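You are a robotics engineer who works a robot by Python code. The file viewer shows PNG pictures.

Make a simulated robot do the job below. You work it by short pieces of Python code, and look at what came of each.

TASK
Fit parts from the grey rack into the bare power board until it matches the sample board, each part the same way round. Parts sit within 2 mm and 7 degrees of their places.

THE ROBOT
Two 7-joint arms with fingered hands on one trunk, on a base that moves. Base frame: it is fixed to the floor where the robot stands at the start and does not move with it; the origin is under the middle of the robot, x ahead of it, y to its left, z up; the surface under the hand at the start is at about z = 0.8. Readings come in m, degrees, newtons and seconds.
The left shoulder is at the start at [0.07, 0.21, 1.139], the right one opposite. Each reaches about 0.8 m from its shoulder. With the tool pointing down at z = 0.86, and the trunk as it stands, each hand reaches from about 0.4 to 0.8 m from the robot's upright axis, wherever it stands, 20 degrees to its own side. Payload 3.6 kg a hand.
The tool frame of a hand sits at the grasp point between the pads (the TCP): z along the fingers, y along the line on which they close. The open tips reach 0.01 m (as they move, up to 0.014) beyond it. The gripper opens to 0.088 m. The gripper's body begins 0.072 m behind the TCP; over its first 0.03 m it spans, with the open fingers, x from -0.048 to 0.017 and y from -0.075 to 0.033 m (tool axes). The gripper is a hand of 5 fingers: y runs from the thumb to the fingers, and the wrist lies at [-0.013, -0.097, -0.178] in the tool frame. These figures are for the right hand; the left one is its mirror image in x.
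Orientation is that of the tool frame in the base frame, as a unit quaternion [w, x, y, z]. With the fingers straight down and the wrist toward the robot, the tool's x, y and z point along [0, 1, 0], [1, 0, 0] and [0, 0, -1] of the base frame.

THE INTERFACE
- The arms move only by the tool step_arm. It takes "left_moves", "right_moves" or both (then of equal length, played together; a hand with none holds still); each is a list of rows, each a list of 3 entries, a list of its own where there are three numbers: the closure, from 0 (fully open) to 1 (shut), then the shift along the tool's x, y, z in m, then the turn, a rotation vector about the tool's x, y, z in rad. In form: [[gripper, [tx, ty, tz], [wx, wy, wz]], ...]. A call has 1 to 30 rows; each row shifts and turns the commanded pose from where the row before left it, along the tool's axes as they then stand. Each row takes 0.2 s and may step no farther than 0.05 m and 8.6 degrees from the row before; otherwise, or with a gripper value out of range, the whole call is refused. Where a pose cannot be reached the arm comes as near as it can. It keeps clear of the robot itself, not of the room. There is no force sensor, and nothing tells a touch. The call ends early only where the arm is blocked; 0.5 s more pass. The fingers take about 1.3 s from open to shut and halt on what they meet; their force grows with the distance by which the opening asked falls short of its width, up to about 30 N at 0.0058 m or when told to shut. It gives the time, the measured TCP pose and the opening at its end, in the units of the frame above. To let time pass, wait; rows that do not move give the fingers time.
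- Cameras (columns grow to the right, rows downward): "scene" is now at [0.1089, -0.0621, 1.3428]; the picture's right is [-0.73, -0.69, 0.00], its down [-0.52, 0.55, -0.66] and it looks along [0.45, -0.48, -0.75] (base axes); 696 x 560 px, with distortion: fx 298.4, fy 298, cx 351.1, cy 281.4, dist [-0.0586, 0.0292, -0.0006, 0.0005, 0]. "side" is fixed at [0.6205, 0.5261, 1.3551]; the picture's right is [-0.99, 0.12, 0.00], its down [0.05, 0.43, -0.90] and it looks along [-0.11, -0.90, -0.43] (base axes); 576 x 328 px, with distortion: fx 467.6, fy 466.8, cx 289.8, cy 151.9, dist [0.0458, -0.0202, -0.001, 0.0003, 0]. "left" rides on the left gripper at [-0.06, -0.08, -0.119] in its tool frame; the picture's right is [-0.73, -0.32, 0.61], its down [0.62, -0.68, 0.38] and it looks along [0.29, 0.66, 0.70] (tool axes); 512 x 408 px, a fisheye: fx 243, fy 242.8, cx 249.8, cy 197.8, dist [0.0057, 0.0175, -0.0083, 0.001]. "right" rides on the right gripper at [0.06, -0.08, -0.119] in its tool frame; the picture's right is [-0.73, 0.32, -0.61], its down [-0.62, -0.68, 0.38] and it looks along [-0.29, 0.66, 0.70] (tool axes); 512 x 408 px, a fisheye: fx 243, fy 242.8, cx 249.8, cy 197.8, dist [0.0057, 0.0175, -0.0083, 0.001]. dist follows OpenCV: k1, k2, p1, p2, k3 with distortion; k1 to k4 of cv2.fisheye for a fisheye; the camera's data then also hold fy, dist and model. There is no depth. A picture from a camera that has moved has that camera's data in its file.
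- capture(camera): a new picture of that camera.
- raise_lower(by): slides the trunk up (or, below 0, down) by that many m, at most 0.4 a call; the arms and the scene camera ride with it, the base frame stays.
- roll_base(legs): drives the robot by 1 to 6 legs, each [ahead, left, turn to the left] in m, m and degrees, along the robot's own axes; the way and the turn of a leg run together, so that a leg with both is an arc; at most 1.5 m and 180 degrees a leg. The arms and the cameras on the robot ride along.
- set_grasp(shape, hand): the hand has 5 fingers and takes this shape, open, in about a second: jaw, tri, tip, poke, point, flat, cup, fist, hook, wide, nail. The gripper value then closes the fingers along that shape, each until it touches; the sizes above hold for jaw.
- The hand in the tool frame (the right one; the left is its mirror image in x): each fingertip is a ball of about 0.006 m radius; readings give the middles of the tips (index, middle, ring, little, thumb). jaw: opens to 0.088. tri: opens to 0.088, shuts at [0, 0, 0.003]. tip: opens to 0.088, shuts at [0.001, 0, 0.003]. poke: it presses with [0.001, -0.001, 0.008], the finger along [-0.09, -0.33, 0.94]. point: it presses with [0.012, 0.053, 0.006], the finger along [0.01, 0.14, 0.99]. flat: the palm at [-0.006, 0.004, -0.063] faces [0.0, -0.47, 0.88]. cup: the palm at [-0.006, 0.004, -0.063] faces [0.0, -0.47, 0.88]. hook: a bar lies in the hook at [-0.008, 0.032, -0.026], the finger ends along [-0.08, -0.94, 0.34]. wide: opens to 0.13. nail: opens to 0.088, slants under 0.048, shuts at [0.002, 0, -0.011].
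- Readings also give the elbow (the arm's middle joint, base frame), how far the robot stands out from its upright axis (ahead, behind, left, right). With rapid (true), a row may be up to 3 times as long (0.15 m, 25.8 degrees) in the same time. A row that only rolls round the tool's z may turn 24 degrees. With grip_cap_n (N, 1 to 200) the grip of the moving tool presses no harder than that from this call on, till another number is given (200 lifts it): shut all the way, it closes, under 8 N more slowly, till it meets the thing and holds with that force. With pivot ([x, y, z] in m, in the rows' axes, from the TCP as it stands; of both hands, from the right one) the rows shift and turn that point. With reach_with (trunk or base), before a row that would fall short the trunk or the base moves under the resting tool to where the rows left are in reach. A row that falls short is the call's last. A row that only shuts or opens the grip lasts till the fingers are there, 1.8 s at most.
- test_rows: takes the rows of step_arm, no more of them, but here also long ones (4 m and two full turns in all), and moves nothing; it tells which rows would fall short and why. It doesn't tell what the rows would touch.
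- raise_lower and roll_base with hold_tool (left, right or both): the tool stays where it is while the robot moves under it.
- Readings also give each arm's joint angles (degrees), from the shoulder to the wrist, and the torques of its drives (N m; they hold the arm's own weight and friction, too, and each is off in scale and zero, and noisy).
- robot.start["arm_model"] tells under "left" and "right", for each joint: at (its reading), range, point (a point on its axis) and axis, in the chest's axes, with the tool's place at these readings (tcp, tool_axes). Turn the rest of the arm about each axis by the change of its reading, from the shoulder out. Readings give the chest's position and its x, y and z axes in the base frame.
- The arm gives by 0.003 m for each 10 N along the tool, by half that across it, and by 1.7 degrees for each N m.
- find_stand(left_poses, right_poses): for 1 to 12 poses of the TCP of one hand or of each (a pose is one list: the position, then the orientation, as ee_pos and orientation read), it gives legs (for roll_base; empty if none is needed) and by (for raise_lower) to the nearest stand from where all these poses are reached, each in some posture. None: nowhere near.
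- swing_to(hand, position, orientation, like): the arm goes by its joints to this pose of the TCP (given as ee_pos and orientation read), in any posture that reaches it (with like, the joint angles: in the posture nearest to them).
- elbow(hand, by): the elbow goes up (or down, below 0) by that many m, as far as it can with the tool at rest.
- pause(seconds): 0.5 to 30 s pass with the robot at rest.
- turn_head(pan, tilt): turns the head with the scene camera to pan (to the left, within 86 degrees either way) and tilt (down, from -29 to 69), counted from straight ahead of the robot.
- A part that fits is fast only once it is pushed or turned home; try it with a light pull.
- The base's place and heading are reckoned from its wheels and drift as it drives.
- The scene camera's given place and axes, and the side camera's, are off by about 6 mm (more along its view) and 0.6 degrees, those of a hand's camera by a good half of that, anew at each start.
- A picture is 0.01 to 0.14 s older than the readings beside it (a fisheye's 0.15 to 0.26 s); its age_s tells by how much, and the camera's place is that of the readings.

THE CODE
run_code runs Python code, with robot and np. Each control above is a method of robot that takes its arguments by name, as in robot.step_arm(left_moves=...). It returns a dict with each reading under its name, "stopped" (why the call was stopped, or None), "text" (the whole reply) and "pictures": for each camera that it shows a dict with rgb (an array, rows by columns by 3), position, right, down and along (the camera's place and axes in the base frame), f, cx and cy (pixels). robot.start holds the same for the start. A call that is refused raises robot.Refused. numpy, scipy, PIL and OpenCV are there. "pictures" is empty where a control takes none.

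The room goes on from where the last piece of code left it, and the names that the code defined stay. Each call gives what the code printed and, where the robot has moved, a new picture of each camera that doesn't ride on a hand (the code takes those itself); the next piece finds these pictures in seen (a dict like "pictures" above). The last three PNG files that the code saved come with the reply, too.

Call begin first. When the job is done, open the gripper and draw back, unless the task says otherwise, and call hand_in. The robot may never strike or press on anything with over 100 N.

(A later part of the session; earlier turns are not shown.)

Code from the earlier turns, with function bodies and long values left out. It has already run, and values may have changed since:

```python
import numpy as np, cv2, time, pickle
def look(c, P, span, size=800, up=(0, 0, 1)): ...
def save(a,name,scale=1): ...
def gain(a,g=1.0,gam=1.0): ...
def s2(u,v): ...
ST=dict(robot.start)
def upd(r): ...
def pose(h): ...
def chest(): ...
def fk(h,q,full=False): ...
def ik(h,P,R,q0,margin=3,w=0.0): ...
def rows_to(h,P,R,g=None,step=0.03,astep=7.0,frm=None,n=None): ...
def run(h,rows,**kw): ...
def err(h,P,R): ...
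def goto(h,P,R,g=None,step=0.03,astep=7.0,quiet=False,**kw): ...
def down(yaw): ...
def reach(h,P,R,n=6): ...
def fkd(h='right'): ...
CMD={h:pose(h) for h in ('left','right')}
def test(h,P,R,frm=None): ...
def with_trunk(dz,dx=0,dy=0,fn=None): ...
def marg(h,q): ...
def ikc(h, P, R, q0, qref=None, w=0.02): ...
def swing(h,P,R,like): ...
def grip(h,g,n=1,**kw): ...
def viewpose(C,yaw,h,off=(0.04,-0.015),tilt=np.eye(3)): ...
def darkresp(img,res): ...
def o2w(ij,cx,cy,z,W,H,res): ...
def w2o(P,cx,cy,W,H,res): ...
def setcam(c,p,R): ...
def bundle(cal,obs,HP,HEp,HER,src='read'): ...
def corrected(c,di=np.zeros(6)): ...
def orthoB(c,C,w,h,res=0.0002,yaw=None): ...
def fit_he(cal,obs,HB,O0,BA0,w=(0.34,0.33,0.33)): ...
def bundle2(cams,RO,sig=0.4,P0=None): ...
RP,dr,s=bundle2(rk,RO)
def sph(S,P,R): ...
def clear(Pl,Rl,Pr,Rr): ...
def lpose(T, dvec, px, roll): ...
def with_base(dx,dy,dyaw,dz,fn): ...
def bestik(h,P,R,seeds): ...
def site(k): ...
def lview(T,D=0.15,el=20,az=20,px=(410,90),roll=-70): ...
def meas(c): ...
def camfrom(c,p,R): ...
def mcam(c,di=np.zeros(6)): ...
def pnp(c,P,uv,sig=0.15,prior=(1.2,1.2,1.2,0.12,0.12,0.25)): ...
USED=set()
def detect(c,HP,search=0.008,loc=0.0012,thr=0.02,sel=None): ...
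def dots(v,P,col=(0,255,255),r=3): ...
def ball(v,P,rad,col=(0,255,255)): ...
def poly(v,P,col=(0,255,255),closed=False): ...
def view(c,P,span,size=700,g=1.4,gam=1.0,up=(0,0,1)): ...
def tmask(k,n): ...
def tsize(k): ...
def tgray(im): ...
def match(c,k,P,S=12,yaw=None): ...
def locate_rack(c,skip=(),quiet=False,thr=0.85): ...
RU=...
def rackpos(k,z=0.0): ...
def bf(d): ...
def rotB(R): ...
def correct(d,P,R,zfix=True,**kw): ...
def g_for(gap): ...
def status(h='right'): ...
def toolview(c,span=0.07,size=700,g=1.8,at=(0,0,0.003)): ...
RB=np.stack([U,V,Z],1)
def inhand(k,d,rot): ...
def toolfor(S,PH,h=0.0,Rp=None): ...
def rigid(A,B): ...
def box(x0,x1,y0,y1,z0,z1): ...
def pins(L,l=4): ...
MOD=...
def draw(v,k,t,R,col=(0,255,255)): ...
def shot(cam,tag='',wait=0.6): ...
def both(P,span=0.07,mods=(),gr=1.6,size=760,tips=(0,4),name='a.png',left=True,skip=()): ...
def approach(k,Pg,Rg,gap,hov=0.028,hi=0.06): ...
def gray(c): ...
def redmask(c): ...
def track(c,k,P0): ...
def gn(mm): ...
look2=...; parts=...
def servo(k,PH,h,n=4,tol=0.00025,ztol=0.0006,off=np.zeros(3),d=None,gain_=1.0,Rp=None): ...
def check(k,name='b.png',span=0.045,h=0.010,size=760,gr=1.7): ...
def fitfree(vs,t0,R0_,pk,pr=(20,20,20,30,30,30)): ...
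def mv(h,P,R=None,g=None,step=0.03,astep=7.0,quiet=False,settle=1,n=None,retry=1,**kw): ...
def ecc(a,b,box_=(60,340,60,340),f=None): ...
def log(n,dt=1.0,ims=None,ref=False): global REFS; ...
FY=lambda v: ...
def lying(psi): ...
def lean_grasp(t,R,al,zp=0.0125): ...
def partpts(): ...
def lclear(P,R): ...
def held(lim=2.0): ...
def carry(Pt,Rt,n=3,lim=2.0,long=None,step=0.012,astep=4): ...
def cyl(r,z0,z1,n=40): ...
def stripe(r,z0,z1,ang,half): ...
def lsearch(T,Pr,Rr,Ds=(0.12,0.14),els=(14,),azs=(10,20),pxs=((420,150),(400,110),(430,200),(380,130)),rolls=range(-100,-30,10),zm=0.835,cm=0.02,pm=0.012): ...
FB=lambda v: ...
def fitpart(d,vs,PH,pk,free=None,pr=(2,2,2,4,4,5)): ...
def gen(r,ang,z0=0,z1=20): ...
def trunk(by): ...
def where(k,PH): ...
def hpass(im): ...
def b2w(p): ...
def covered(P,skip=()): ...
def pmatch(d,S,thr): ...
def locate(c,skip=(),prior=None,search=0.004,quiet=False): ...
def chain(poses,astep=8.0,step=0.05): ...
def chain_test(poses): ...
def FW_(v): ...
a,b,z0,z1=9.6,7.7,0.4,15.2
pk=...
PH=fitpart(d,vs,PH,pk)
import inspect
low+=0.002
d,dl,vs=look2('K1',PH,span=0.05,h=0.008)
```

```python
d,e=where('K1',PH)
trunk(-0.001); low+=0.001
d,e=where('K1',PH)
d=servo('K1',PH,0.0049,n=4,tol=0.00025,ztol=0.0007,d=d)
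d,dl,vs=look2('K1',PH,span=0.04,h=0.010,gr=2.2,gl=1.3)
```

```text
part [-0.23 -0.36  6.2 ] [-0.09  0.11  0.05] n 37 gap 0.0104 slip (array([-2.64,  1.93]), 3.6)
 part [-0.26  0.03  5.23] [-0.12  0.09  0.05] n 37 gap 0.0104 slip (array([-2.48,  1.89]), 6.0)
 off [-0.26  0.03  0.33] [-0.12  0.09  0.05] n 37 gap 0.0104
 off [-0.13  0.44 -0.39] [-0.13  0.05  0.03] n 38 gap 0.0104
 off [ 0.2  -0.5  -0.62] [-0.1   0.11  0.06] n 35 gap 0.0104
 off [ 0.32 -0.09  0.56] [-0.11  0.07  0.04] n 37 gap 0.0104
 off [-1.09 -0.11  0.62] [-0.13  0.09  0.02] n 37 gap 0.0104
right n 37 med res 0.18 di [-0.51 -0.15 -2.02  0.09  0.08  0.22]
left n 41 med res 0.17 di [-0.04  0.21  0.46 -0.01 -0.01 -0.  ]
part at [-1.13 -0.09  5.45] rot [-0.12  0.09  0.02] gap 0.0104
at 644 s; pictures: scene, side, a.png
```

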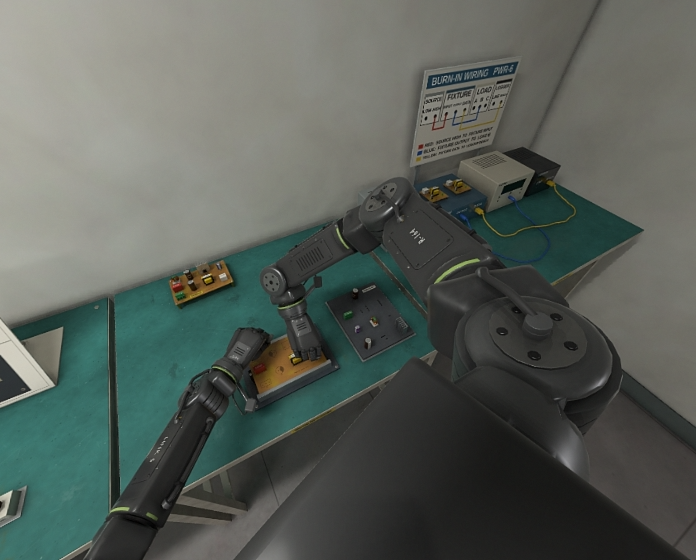

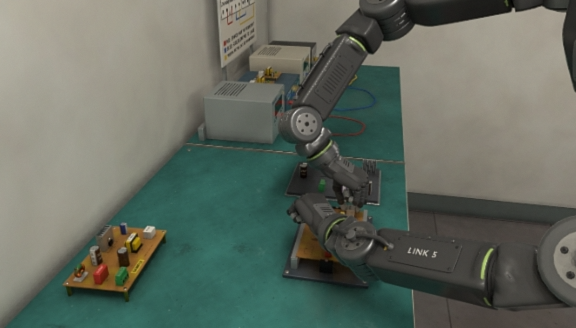

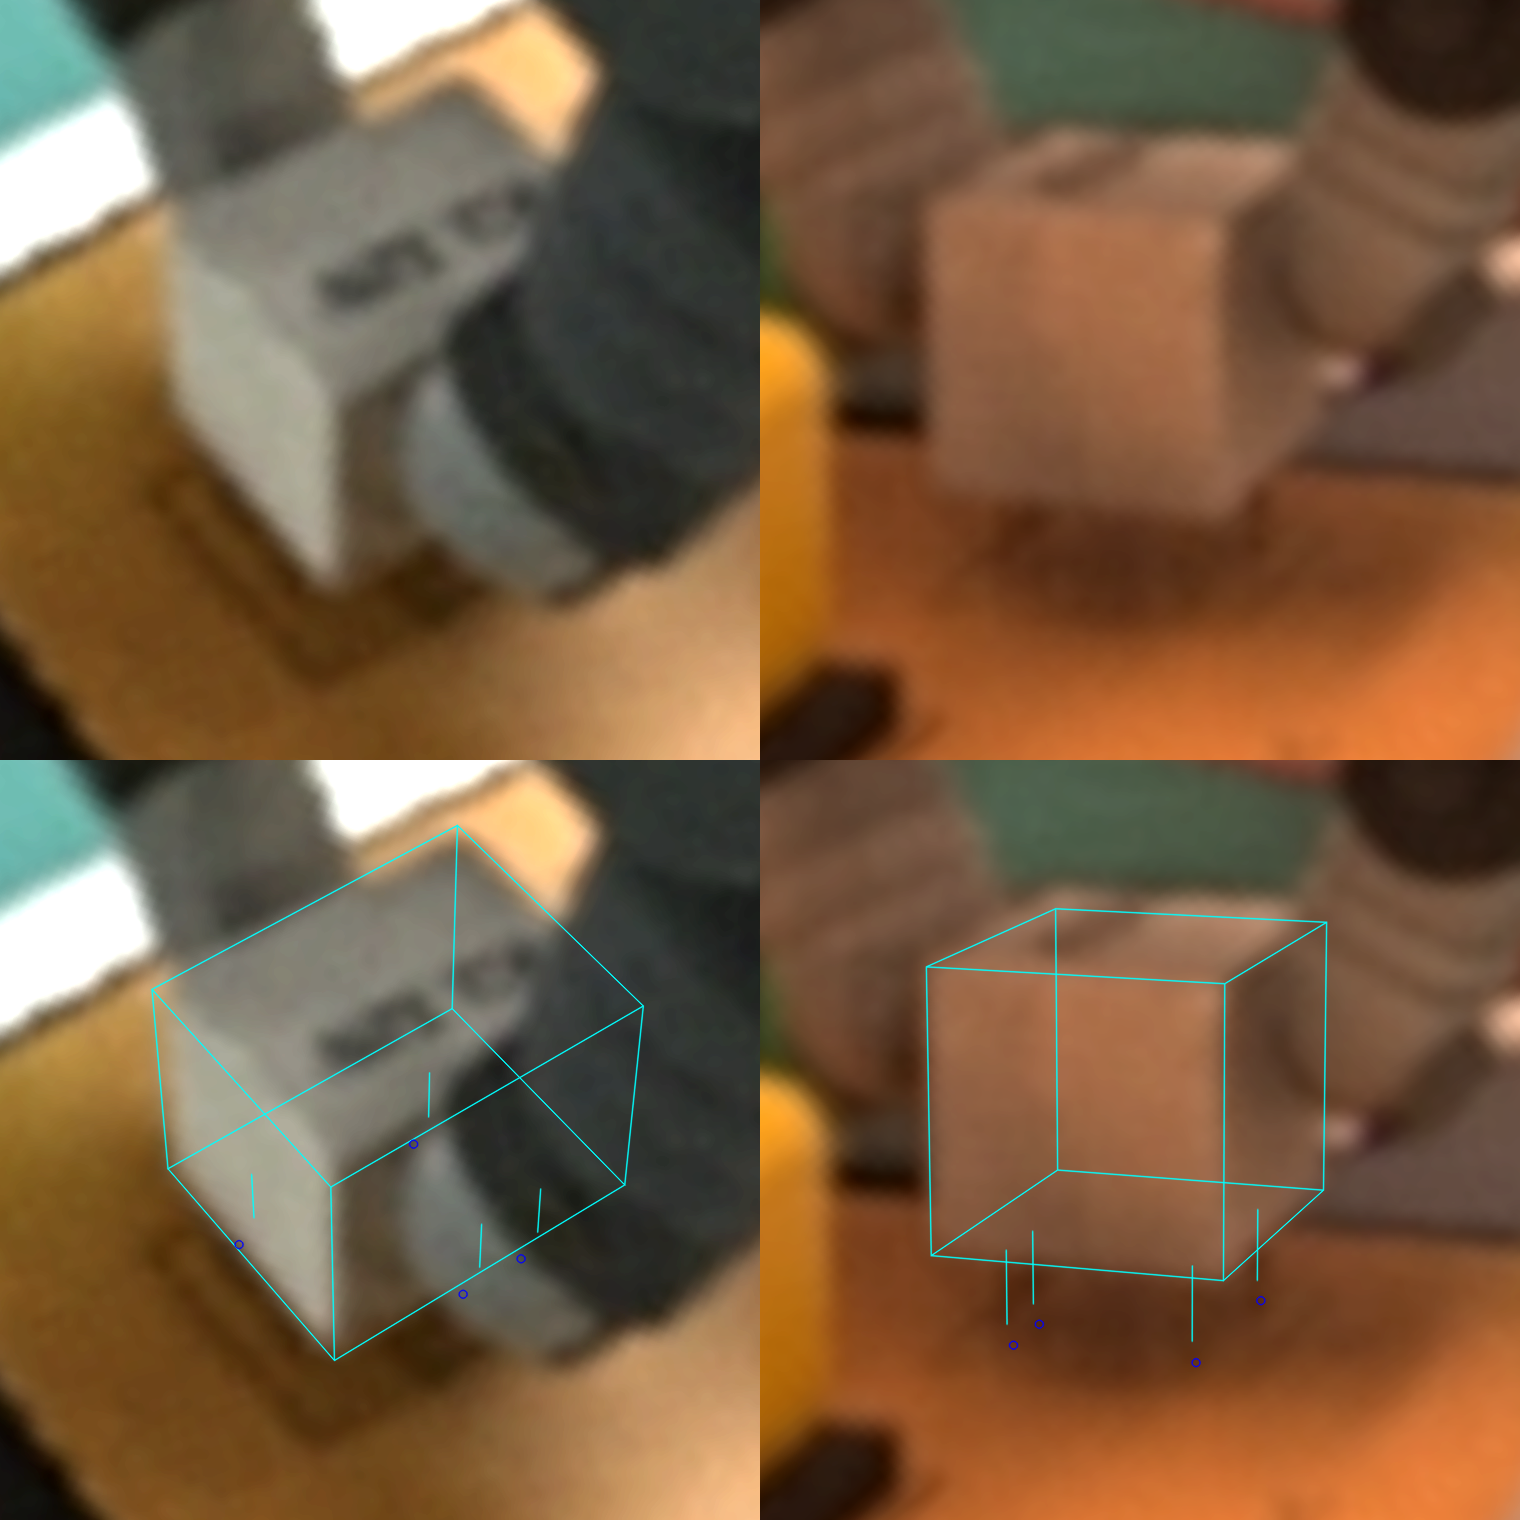

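```python
def center(k,PH,h,n=8,tol=0.35,g=0.6,off=np.zeros(3)):
    for i in range(n):
        d=locate(shot('right',k),skip=(k,),quiet=True); t,R=parts(d,PH); e=t-(site(k)+off+[0,0,h])
        print(' at',bf(t-site(k)),rotB(R@RB.T),'n',len(d['res']),'gap',ST['right_finger_gap'])
        if np.hypot(e[0],e[1])*1e3<tol and abs(e[2])<0.0009: return d,True
        if i==n-1: break
        mv('right',CMD['right'][0]-g*e,CMD['right'][1],quiet=True,step=0.003,astep=2)
    return d,False
d,ok=center('K1',PH,0.0050)
if ok:
    trunk(-0.0015); low+=0.0015; d,e=where('K1',PH)
    d,dl,vs=look2('K1',PH,span=0.04,h=0.010,gr=2.2,gl=1.3)
```

```text
at [-1.08 -0.09  5.52] [-0.14  0.08  0.03] n 37 gap 0.0104
 at [0.53 0.75 4.81] [-0.09  0.04  0.01] n 35 gap 0.0104
 at [-0.5  -0.15  4.61] [-0.13  0.1   0.  ] n 36 gap 0.0104
 at [ 0.52 -0.17  4.74] [-0.15  0.09  0.02] n 34 gap 0.0104
 at [-0.07 -0.38  5.41] [-0.16  0.09  0.07] n 37 gap 0.0104
 at [ 0.04 -0.35  5.5 ] [-0.1   0.07  0.05] n 35 gap 0.0104
 at [-0.02 -0.    4.53] [-0.14  0.1   0.03] n 38 gap 0.0104
 part [0.31 0.45 3.92] [-0.09  0.06 -0.02] n 36 gap 0.0104 slip (array([-1.86,  1.45]), 2.5)
right n 35 med res 0.17 di [-0.08 -0.3  -1.95  0.03  0.09  0.21]
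left n 37 med res 0.18 di [-0.1  -0.11  0.22 -0.06 -0.02  0.  ]
part at [0.14 0.42 3.76] rot [-0.11  0.07  0.02] gap 0.0104
at 654 s; pictures: scene, side, a.png
```

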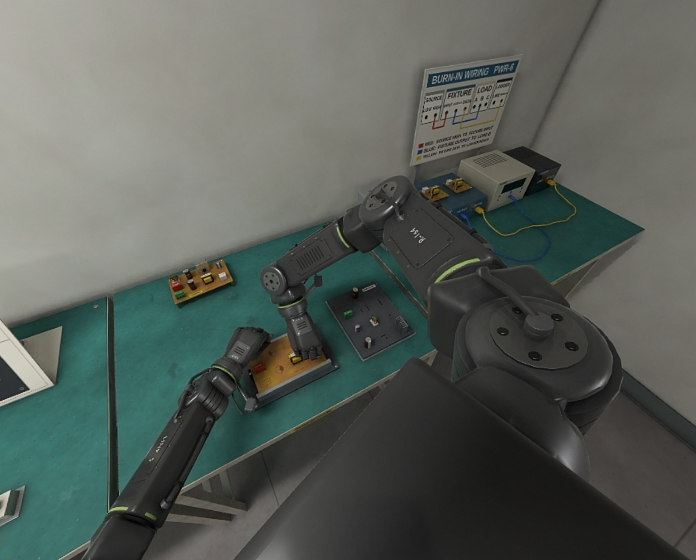

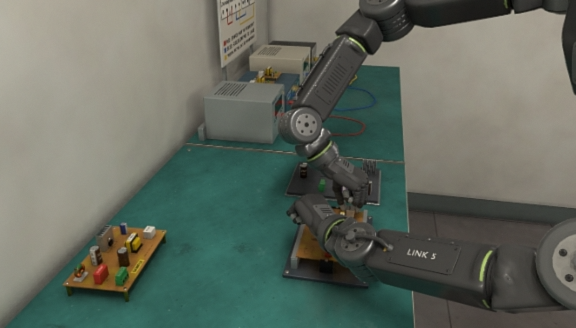

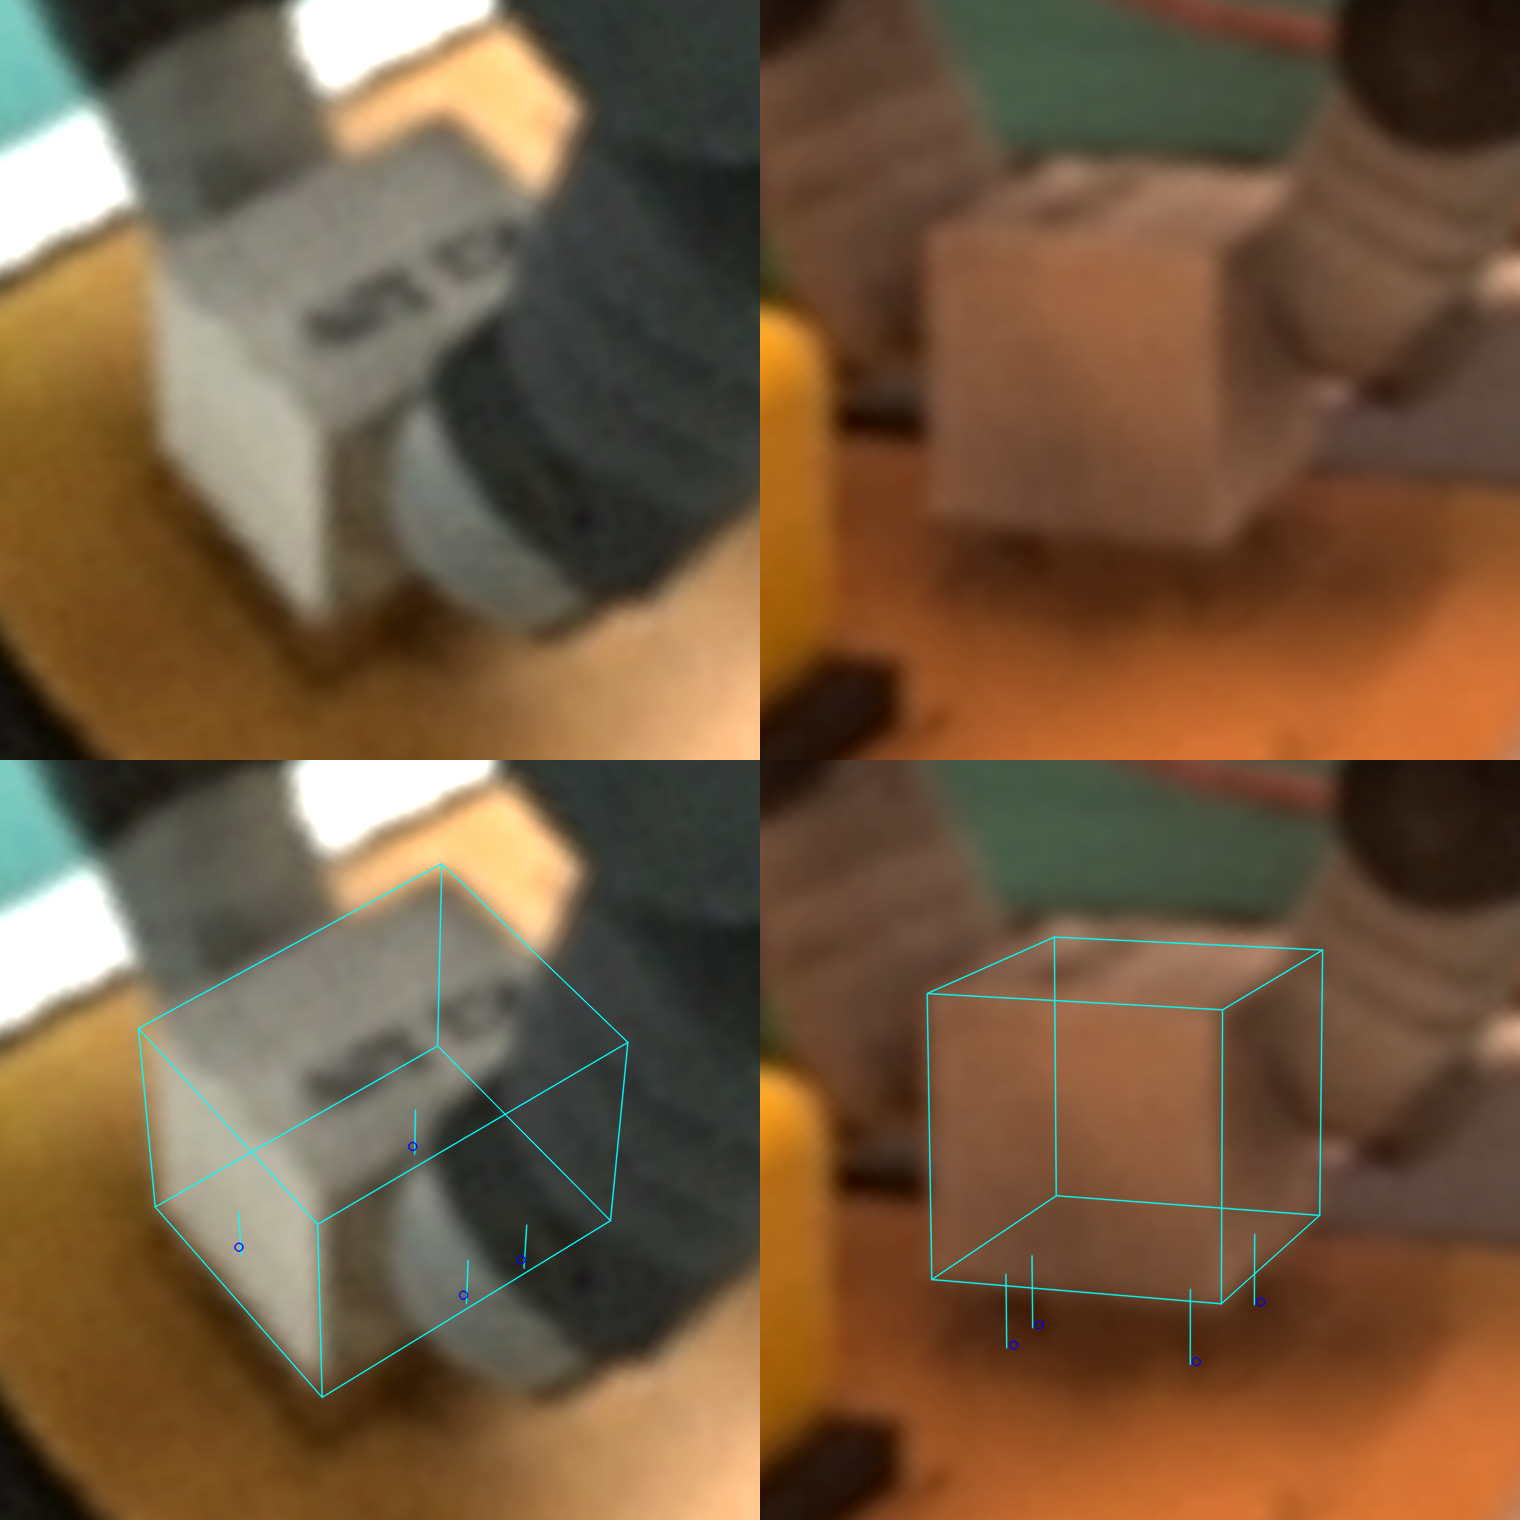

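```python
REFS=shot('right',wait=0)
for i in range(2):
    trunk(-0.001); low+=0.001; d,e=where('K1',PH)
d,dl,vs=look2('K1',PH,span=0.04,h=0.010,gr=2.2,gl=1.3)
```

```text
part [0.02 0.46 2.27] [-0.09  0.02  0.04] n 35 gap 0.0104 slip (array([-0.01, -0.13]), -0.1)
 part [-0.05  0.68  1.31] [-0.08  0.04 -0.02] n 35 gap 0.0104 slip (array([ 0.03, -0.14]), -0.1)
right n 35 med res 0.19 di [-0.26 -0.91 -2.05 -0.01  0.08  0.2 ]
left n 39 med res 0.18 di [-0.17 -0.2   0.36 -0.04  0.02 -0.03]
part at [-0.07  0.66  1.24] rot [-0.07  0.05 -0.02] gap 0.0104
at 657 s; pictures: scene, side, a.png
```

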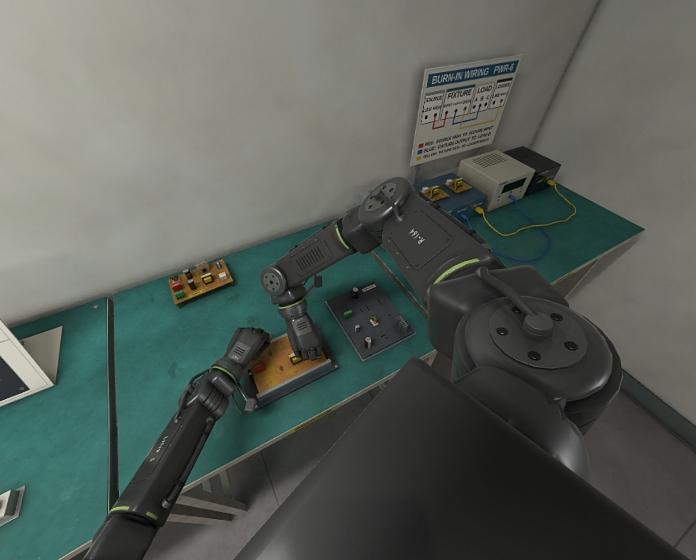

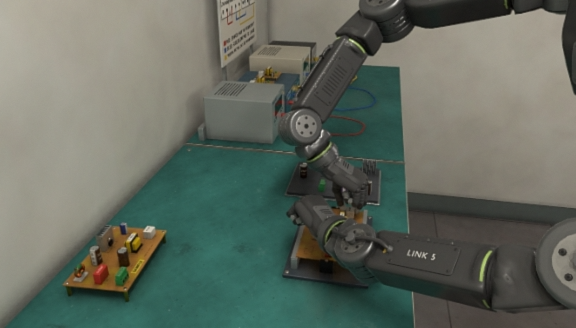

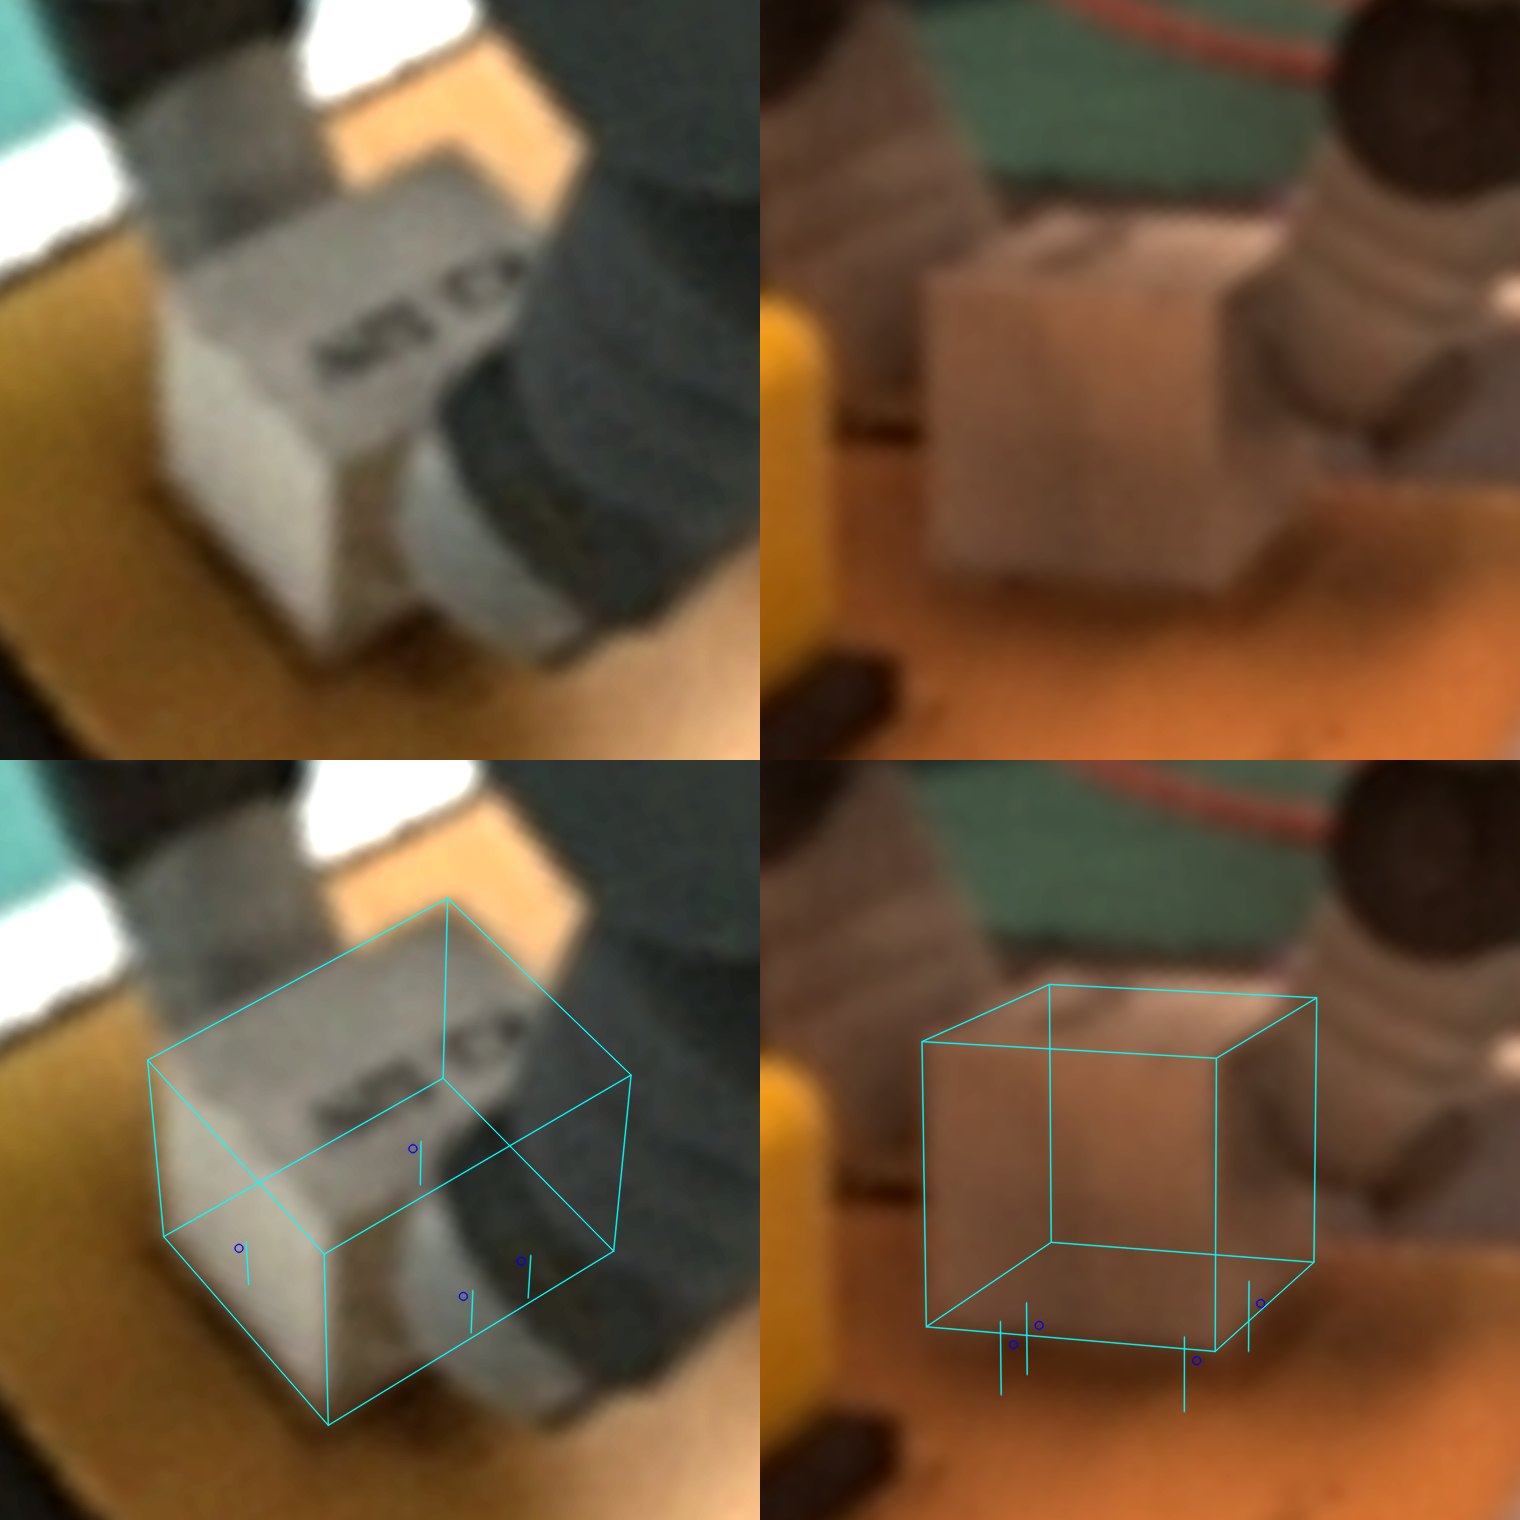

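```python
for i in range(4):
    trunk(-0.001); low+=0.001; d,e=where('K1',PH)
    if e[2]<-0.35: break
d,dl,vs=look2('K1',PH,span=0.04,h=0.010,gr=2.2,gl=1.3)
```

```text
part [ 0.07 -0.22 -0.19] [-0.09  0.15  0.05] n 33 gap 0.0104 slip (array([ 0.03, -0.09]), -0.0)
 part [ 0.32  0.19 -0.59] [-0.11  0.1  -0.02] n 31 gap 0.0104 slip (array([ 0.02, -0.2 ]), -0.2)
right n 31 med res 0.12 di [-0.45 -0.83 -1.79  0.08  0.09  0.23]
left n 37 med res 0.18 di [-0.49 -0.27  0.45 -0.09 -0.03 -0.06]
part at [ 0.28  0.2  -0.64] rot [-0.13  0.11  0.01] gap 0.0104
at 661 s; pictures: scene, side, a.png
```

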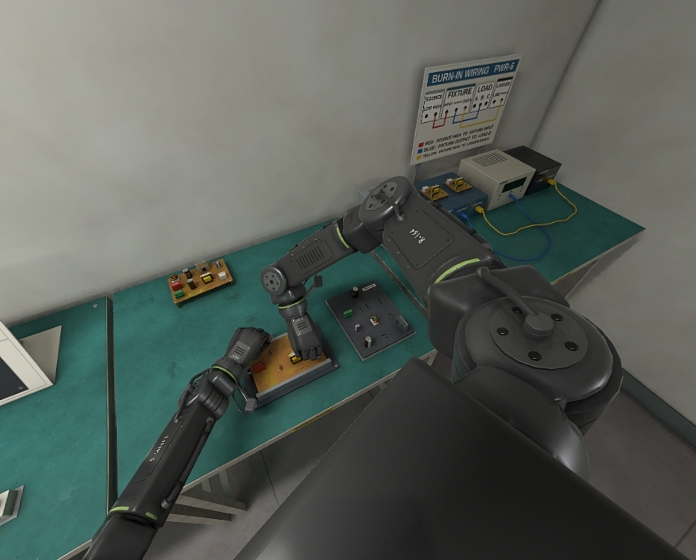

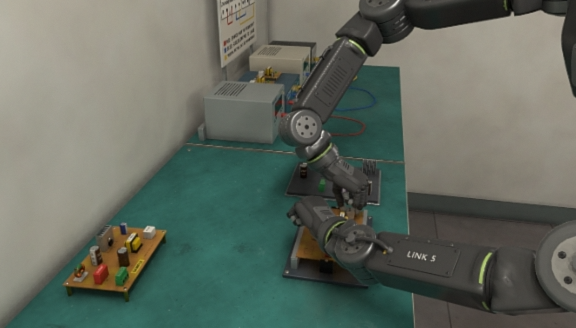

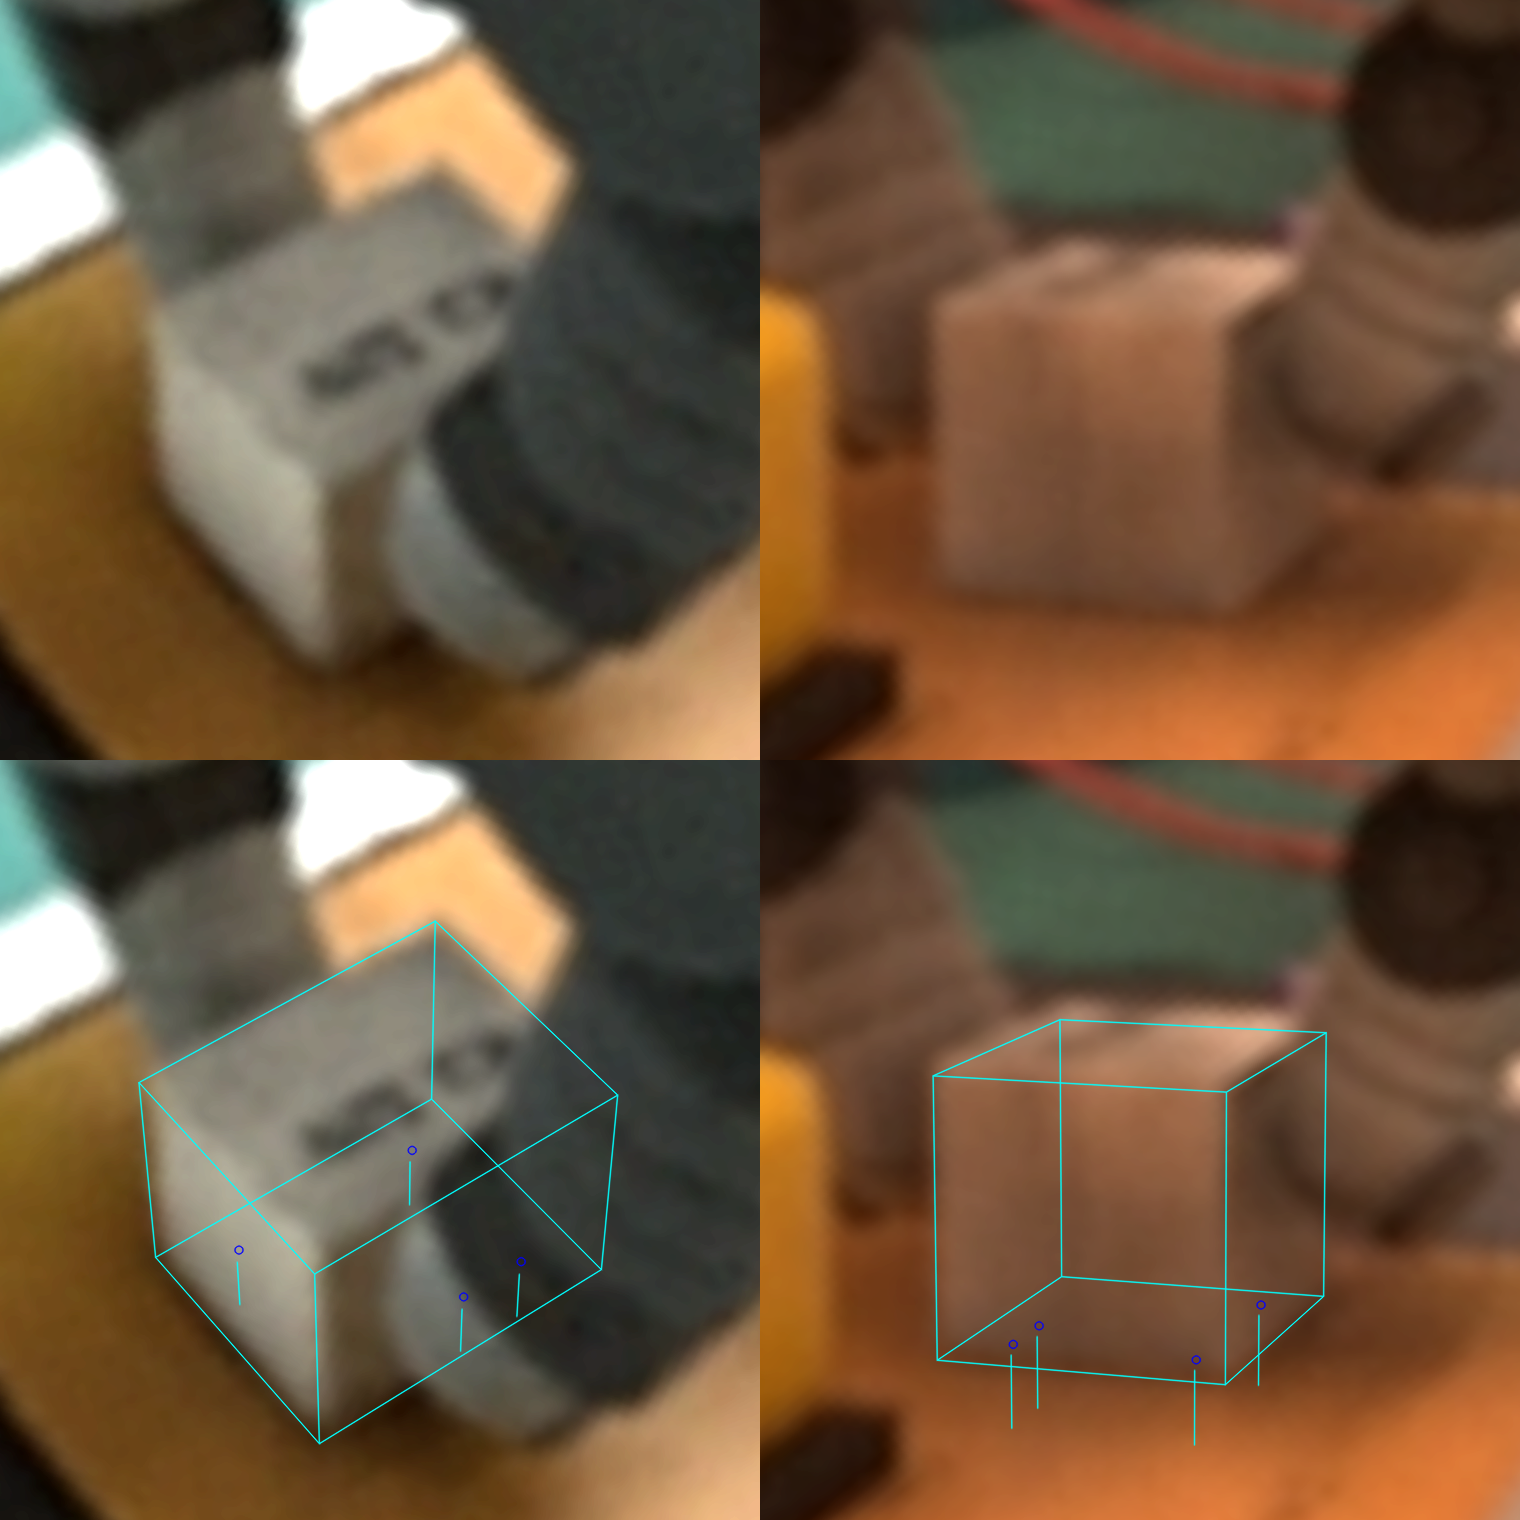

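```python
trunk(-0.0008); low+=0.0008; d,e=where('K1',PH)
grip('right',gn(26),2)
mv('right',CMD['right'][0]+[0,0,0.025],CMD['right'][1],step=0.006,quiet=True)
trunk(low); low=0
d,dl,vs=check('K1',span=0.04,h=0.008,gr=2.0)
USED.add('K1')
```

```text
part [-0.03 -0.19 -1.14] [-0.1   0.07  0.01] n 30 gap 0.0107 slip (array([ 0.03, -0.37]), -0.4)
right n 36 med res 0.16 di [-0.53  0.29 -2.47  0.    0.14  0.23]
left n 42 med res 0.16 di [-0.07  0.36  0.81 -0.02 -0.04  0.08]
at 666 s; pictures: scene, side, b.png
```

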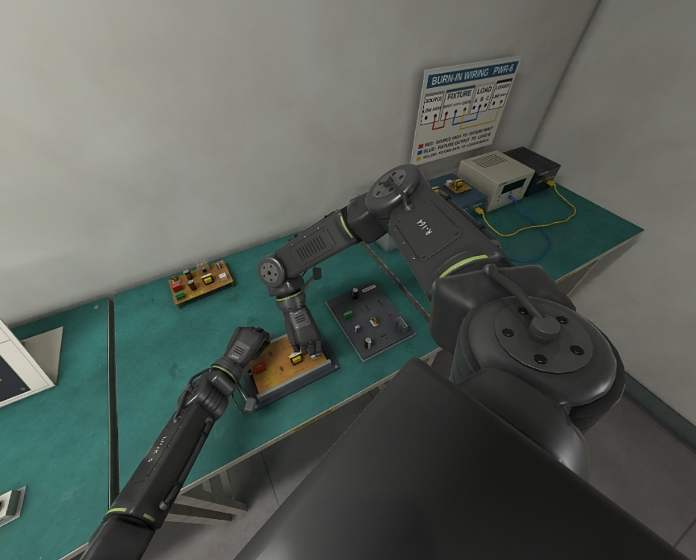

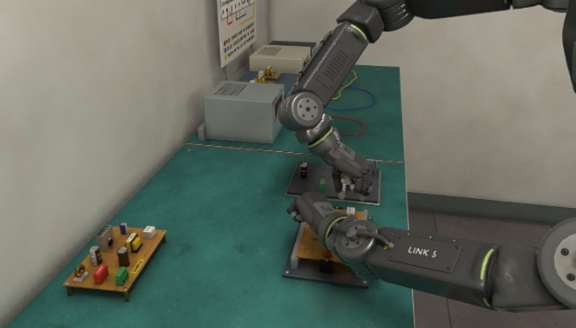

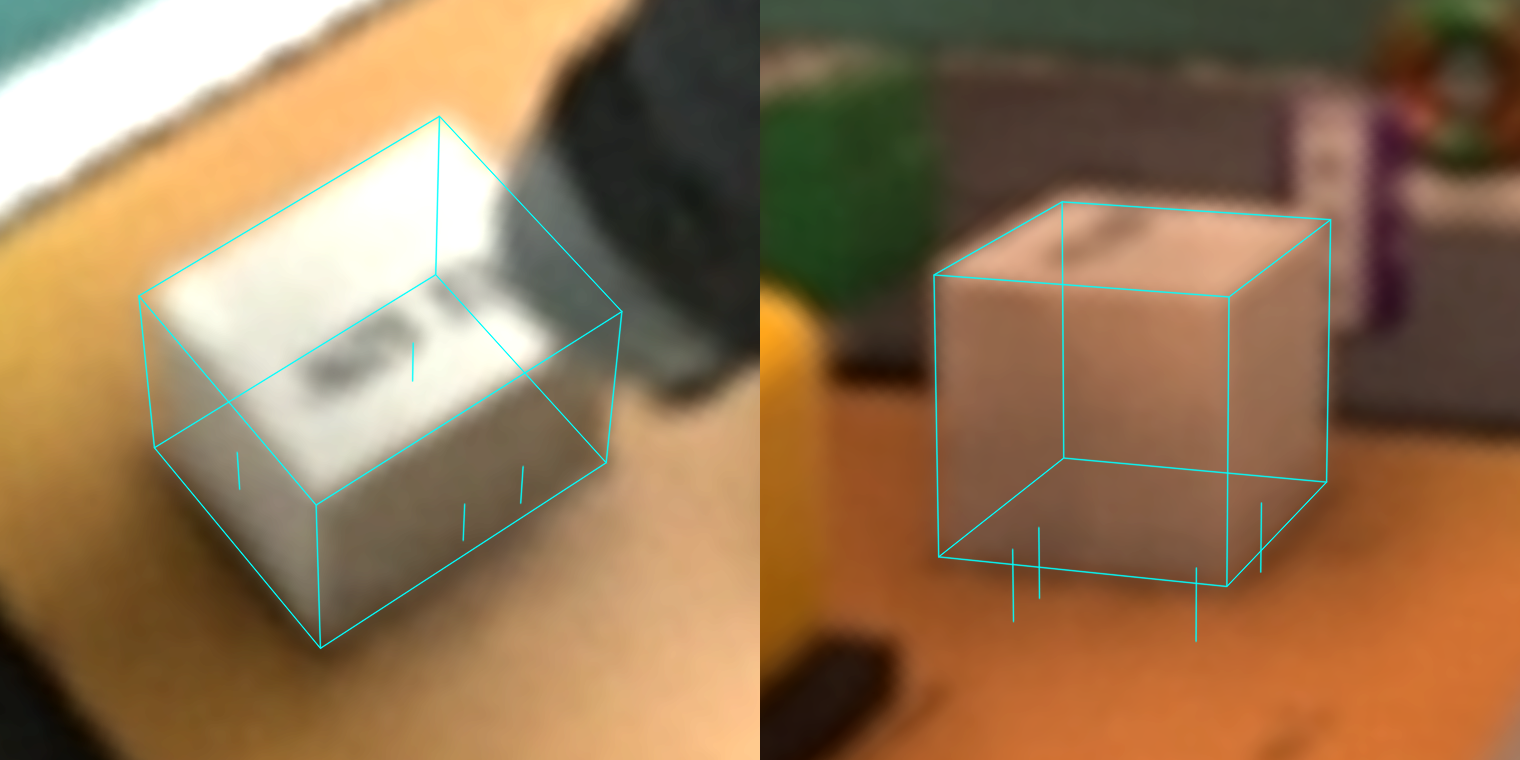

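```python
mv('right',CMD['right'][0]+[0,0,0.06],CMD['right'][1],quiet=True)
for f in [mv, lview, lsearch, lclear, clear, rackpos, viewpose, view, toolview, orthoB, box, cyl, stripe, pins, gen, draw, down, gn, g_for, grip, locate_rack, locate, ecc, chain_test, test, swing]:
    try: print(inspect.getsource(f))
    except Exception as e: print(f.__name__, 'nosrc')
print(RU); print(RP); print(MOD.keys()); print(CMD)
```

```text
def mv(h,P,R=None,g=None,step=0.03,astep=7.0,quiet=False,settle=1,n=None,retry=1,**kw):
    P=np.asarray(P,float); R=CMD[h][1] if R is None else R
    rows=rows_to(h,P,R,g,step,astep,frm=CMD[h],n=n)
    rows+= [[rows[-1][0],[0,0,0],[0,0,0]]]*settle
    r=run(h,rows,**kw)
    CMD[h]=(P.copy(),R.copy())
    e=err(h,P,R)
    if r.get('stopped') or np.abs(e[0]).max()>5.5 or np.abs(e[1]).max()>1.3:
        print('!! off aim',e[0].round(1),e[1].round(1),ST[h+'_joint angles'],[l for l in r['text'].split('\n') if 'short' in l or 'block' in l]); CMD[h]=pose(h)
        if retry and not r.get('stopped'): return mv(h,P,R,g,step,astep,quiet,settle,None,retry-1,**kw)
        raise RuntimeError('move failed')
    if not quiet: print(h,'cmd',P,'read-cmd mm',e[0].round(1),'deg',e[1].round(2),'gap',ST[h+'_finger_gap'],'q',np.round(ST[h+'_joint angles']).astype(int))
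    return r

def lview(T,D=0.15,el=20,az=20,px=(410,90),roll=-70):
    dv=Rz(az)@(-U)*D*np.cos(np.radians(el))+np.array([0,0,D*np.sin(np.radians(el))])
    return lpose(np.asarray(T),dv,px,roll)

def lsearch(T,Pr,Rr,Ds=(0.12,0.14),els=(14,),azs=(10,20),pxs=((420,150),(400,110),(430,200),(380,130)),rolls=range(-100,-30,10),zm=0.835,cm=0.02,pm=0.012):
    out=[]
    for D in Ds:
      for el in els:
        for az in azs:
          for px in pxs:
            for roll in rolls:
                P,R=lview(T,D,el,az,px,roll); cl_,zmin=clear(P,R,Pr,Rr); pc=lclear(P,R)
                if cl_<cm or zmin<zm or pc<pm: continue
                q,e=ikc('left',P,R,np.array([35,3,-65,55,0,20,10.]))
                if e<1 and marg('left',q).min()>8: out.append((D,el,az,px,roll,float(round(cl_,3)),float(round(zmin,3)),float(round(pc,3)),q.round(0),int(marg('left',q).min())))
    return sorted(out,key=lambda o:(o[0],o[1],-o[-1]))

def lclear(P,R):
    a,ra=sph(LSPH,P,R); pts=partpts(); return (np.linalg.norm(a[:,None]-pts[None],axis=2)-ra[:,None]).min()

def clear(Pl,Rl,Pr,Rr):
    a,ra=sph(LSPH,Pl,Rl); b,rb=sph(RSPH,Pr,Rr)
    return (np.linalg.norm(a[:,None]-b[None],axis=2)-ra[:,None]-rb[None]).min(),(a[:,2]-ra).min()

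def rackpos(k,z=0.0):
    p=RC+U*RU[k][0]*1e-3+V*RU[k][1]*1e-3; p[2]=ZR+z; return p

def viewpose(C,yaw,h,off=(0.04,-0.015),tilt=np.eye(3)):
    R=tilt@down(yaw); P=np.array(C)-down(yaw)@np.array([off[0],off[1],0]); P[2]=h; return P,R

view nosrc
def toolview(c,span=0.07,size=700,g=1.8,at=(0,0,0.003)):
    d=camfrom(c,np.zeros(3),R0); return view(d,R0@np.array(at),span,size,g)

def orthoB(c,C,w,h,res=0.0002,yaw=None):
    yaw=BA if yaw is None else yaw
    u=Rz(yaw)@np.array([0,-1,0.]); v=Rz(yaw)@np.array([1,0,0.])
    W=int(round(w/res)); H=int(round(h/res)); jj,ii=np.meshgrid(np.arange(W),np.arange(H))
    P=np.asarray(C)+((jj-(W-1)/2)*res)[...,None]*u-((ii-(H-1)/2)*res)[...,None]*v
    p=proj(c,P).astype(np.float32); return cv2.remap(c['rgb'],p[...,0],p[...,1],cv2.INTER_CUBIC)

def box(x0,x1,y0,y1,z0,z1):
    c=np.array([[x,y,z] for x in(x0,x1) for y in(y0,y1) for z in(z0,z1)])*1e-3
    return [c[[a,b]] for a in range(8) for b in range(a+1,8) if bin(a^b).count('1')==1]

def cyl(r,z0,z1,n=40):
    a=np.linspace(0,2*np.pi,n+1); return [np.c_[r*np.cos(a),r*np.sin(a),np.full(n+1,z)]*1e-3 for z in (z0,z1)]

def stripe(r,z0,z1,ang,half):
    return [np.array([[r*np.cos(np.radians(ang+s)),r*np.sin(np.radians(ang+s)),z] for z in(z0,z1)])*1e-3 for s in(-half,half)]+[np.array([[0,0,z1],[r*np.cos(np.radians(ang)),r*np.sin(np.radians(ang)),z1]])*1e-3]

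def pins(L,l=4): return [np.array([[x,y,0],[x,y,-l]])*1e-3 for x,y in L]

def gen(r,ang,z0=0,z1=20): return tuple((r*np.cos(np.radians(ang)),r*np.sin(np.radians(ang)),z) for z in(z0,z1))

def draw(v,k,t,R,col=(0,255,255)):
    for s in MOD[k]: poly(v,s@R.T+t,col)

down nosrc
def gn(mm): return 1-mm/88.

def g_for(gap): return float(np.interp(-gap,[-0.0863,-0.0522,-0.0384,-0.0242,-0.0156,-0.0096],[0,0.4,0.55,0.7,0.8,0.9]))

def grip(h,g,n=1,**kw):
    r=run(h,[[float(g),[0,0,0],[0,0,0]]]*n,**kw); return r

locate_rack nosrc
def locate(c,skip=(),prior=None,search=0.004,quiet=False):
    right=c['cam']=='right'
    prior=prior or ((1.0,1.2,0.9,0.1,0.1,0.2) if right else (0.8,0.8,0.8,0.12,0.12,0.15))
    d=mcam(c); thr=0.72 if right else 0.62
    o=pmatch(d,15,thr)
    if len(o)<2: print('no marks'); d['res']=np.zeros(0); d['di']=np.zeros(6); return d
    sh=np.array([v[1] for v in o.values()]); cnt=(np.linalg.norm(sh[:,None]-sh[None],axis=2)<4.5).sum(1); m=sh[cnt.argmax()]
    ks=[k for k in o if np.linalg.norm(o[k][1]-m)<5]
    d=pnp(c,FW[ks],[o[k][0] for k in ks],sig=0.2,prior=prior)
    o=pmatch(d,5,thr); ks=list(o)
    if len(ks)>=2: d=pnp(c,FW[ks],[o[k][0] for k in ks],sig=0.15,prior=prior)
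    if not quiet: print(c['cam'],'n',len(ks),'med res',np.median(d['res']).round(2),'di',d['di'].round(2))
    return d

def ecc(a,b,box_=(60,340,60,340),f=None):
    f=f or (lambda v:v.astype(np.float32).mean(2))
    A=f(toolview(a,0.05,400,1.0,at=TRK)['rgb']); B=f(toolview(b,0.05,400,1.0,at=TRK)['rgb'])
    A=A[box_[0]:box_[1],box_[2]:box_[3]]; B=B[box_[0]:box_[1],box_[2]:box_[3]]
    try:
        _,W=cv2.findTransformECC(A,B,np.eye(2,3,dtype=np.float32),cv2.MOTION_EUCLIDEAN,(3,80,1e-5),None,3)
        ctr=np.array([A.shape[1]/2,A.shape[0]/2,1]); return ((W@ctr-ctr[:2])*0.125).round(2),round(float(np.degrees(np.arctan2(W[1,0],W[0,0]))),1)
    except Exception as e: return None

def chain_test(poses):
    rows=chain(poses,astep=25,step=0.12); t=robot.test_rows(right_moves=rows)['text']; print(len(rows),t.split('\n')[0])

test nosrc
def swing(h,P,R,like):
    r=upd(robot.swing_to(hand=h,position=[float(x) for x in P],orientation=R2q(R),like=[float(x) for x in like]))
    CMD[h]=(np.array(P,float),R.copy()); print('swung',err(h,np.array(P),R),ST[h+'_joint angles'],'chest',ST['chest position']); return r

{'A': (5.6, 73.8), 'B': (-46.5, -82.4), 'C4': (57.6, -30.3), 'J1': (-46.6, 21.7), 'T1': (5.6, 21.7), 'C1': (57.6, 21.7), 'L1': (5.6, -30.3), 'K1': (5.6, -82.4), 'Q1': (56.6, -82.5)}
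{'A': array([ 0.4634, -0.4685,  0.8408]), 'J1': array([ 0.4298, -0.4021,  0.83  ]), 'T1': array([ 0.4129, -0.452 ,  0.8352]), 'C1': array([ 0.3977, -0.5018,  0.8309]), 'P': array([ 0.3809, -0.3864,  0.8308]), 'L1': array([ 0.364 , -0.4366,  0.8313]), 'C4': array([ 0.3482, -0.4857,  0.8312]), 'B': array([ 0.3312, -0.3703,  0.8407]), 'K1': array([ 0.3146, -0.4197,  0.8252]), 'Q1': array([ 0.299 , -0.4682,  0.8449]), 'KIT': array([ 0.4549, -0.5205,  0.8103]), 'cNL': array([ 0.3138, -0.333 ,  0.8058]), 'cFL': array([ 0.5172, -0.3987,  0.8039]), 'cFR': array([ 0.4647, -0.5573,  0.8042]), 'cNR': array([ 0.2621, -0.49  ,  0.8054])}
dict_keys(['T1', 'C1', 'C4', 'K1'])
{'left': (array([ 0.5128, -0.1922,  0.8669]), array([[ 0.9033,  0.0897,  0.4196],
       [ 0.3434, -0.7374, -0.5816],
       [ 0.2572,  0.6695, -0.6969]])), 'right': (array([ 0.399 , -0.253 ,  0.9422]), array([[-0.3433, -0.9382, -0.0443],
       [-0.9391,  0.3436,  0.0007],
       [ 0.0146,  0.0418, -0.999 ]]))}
at 667 s; pictures: scene, side
```

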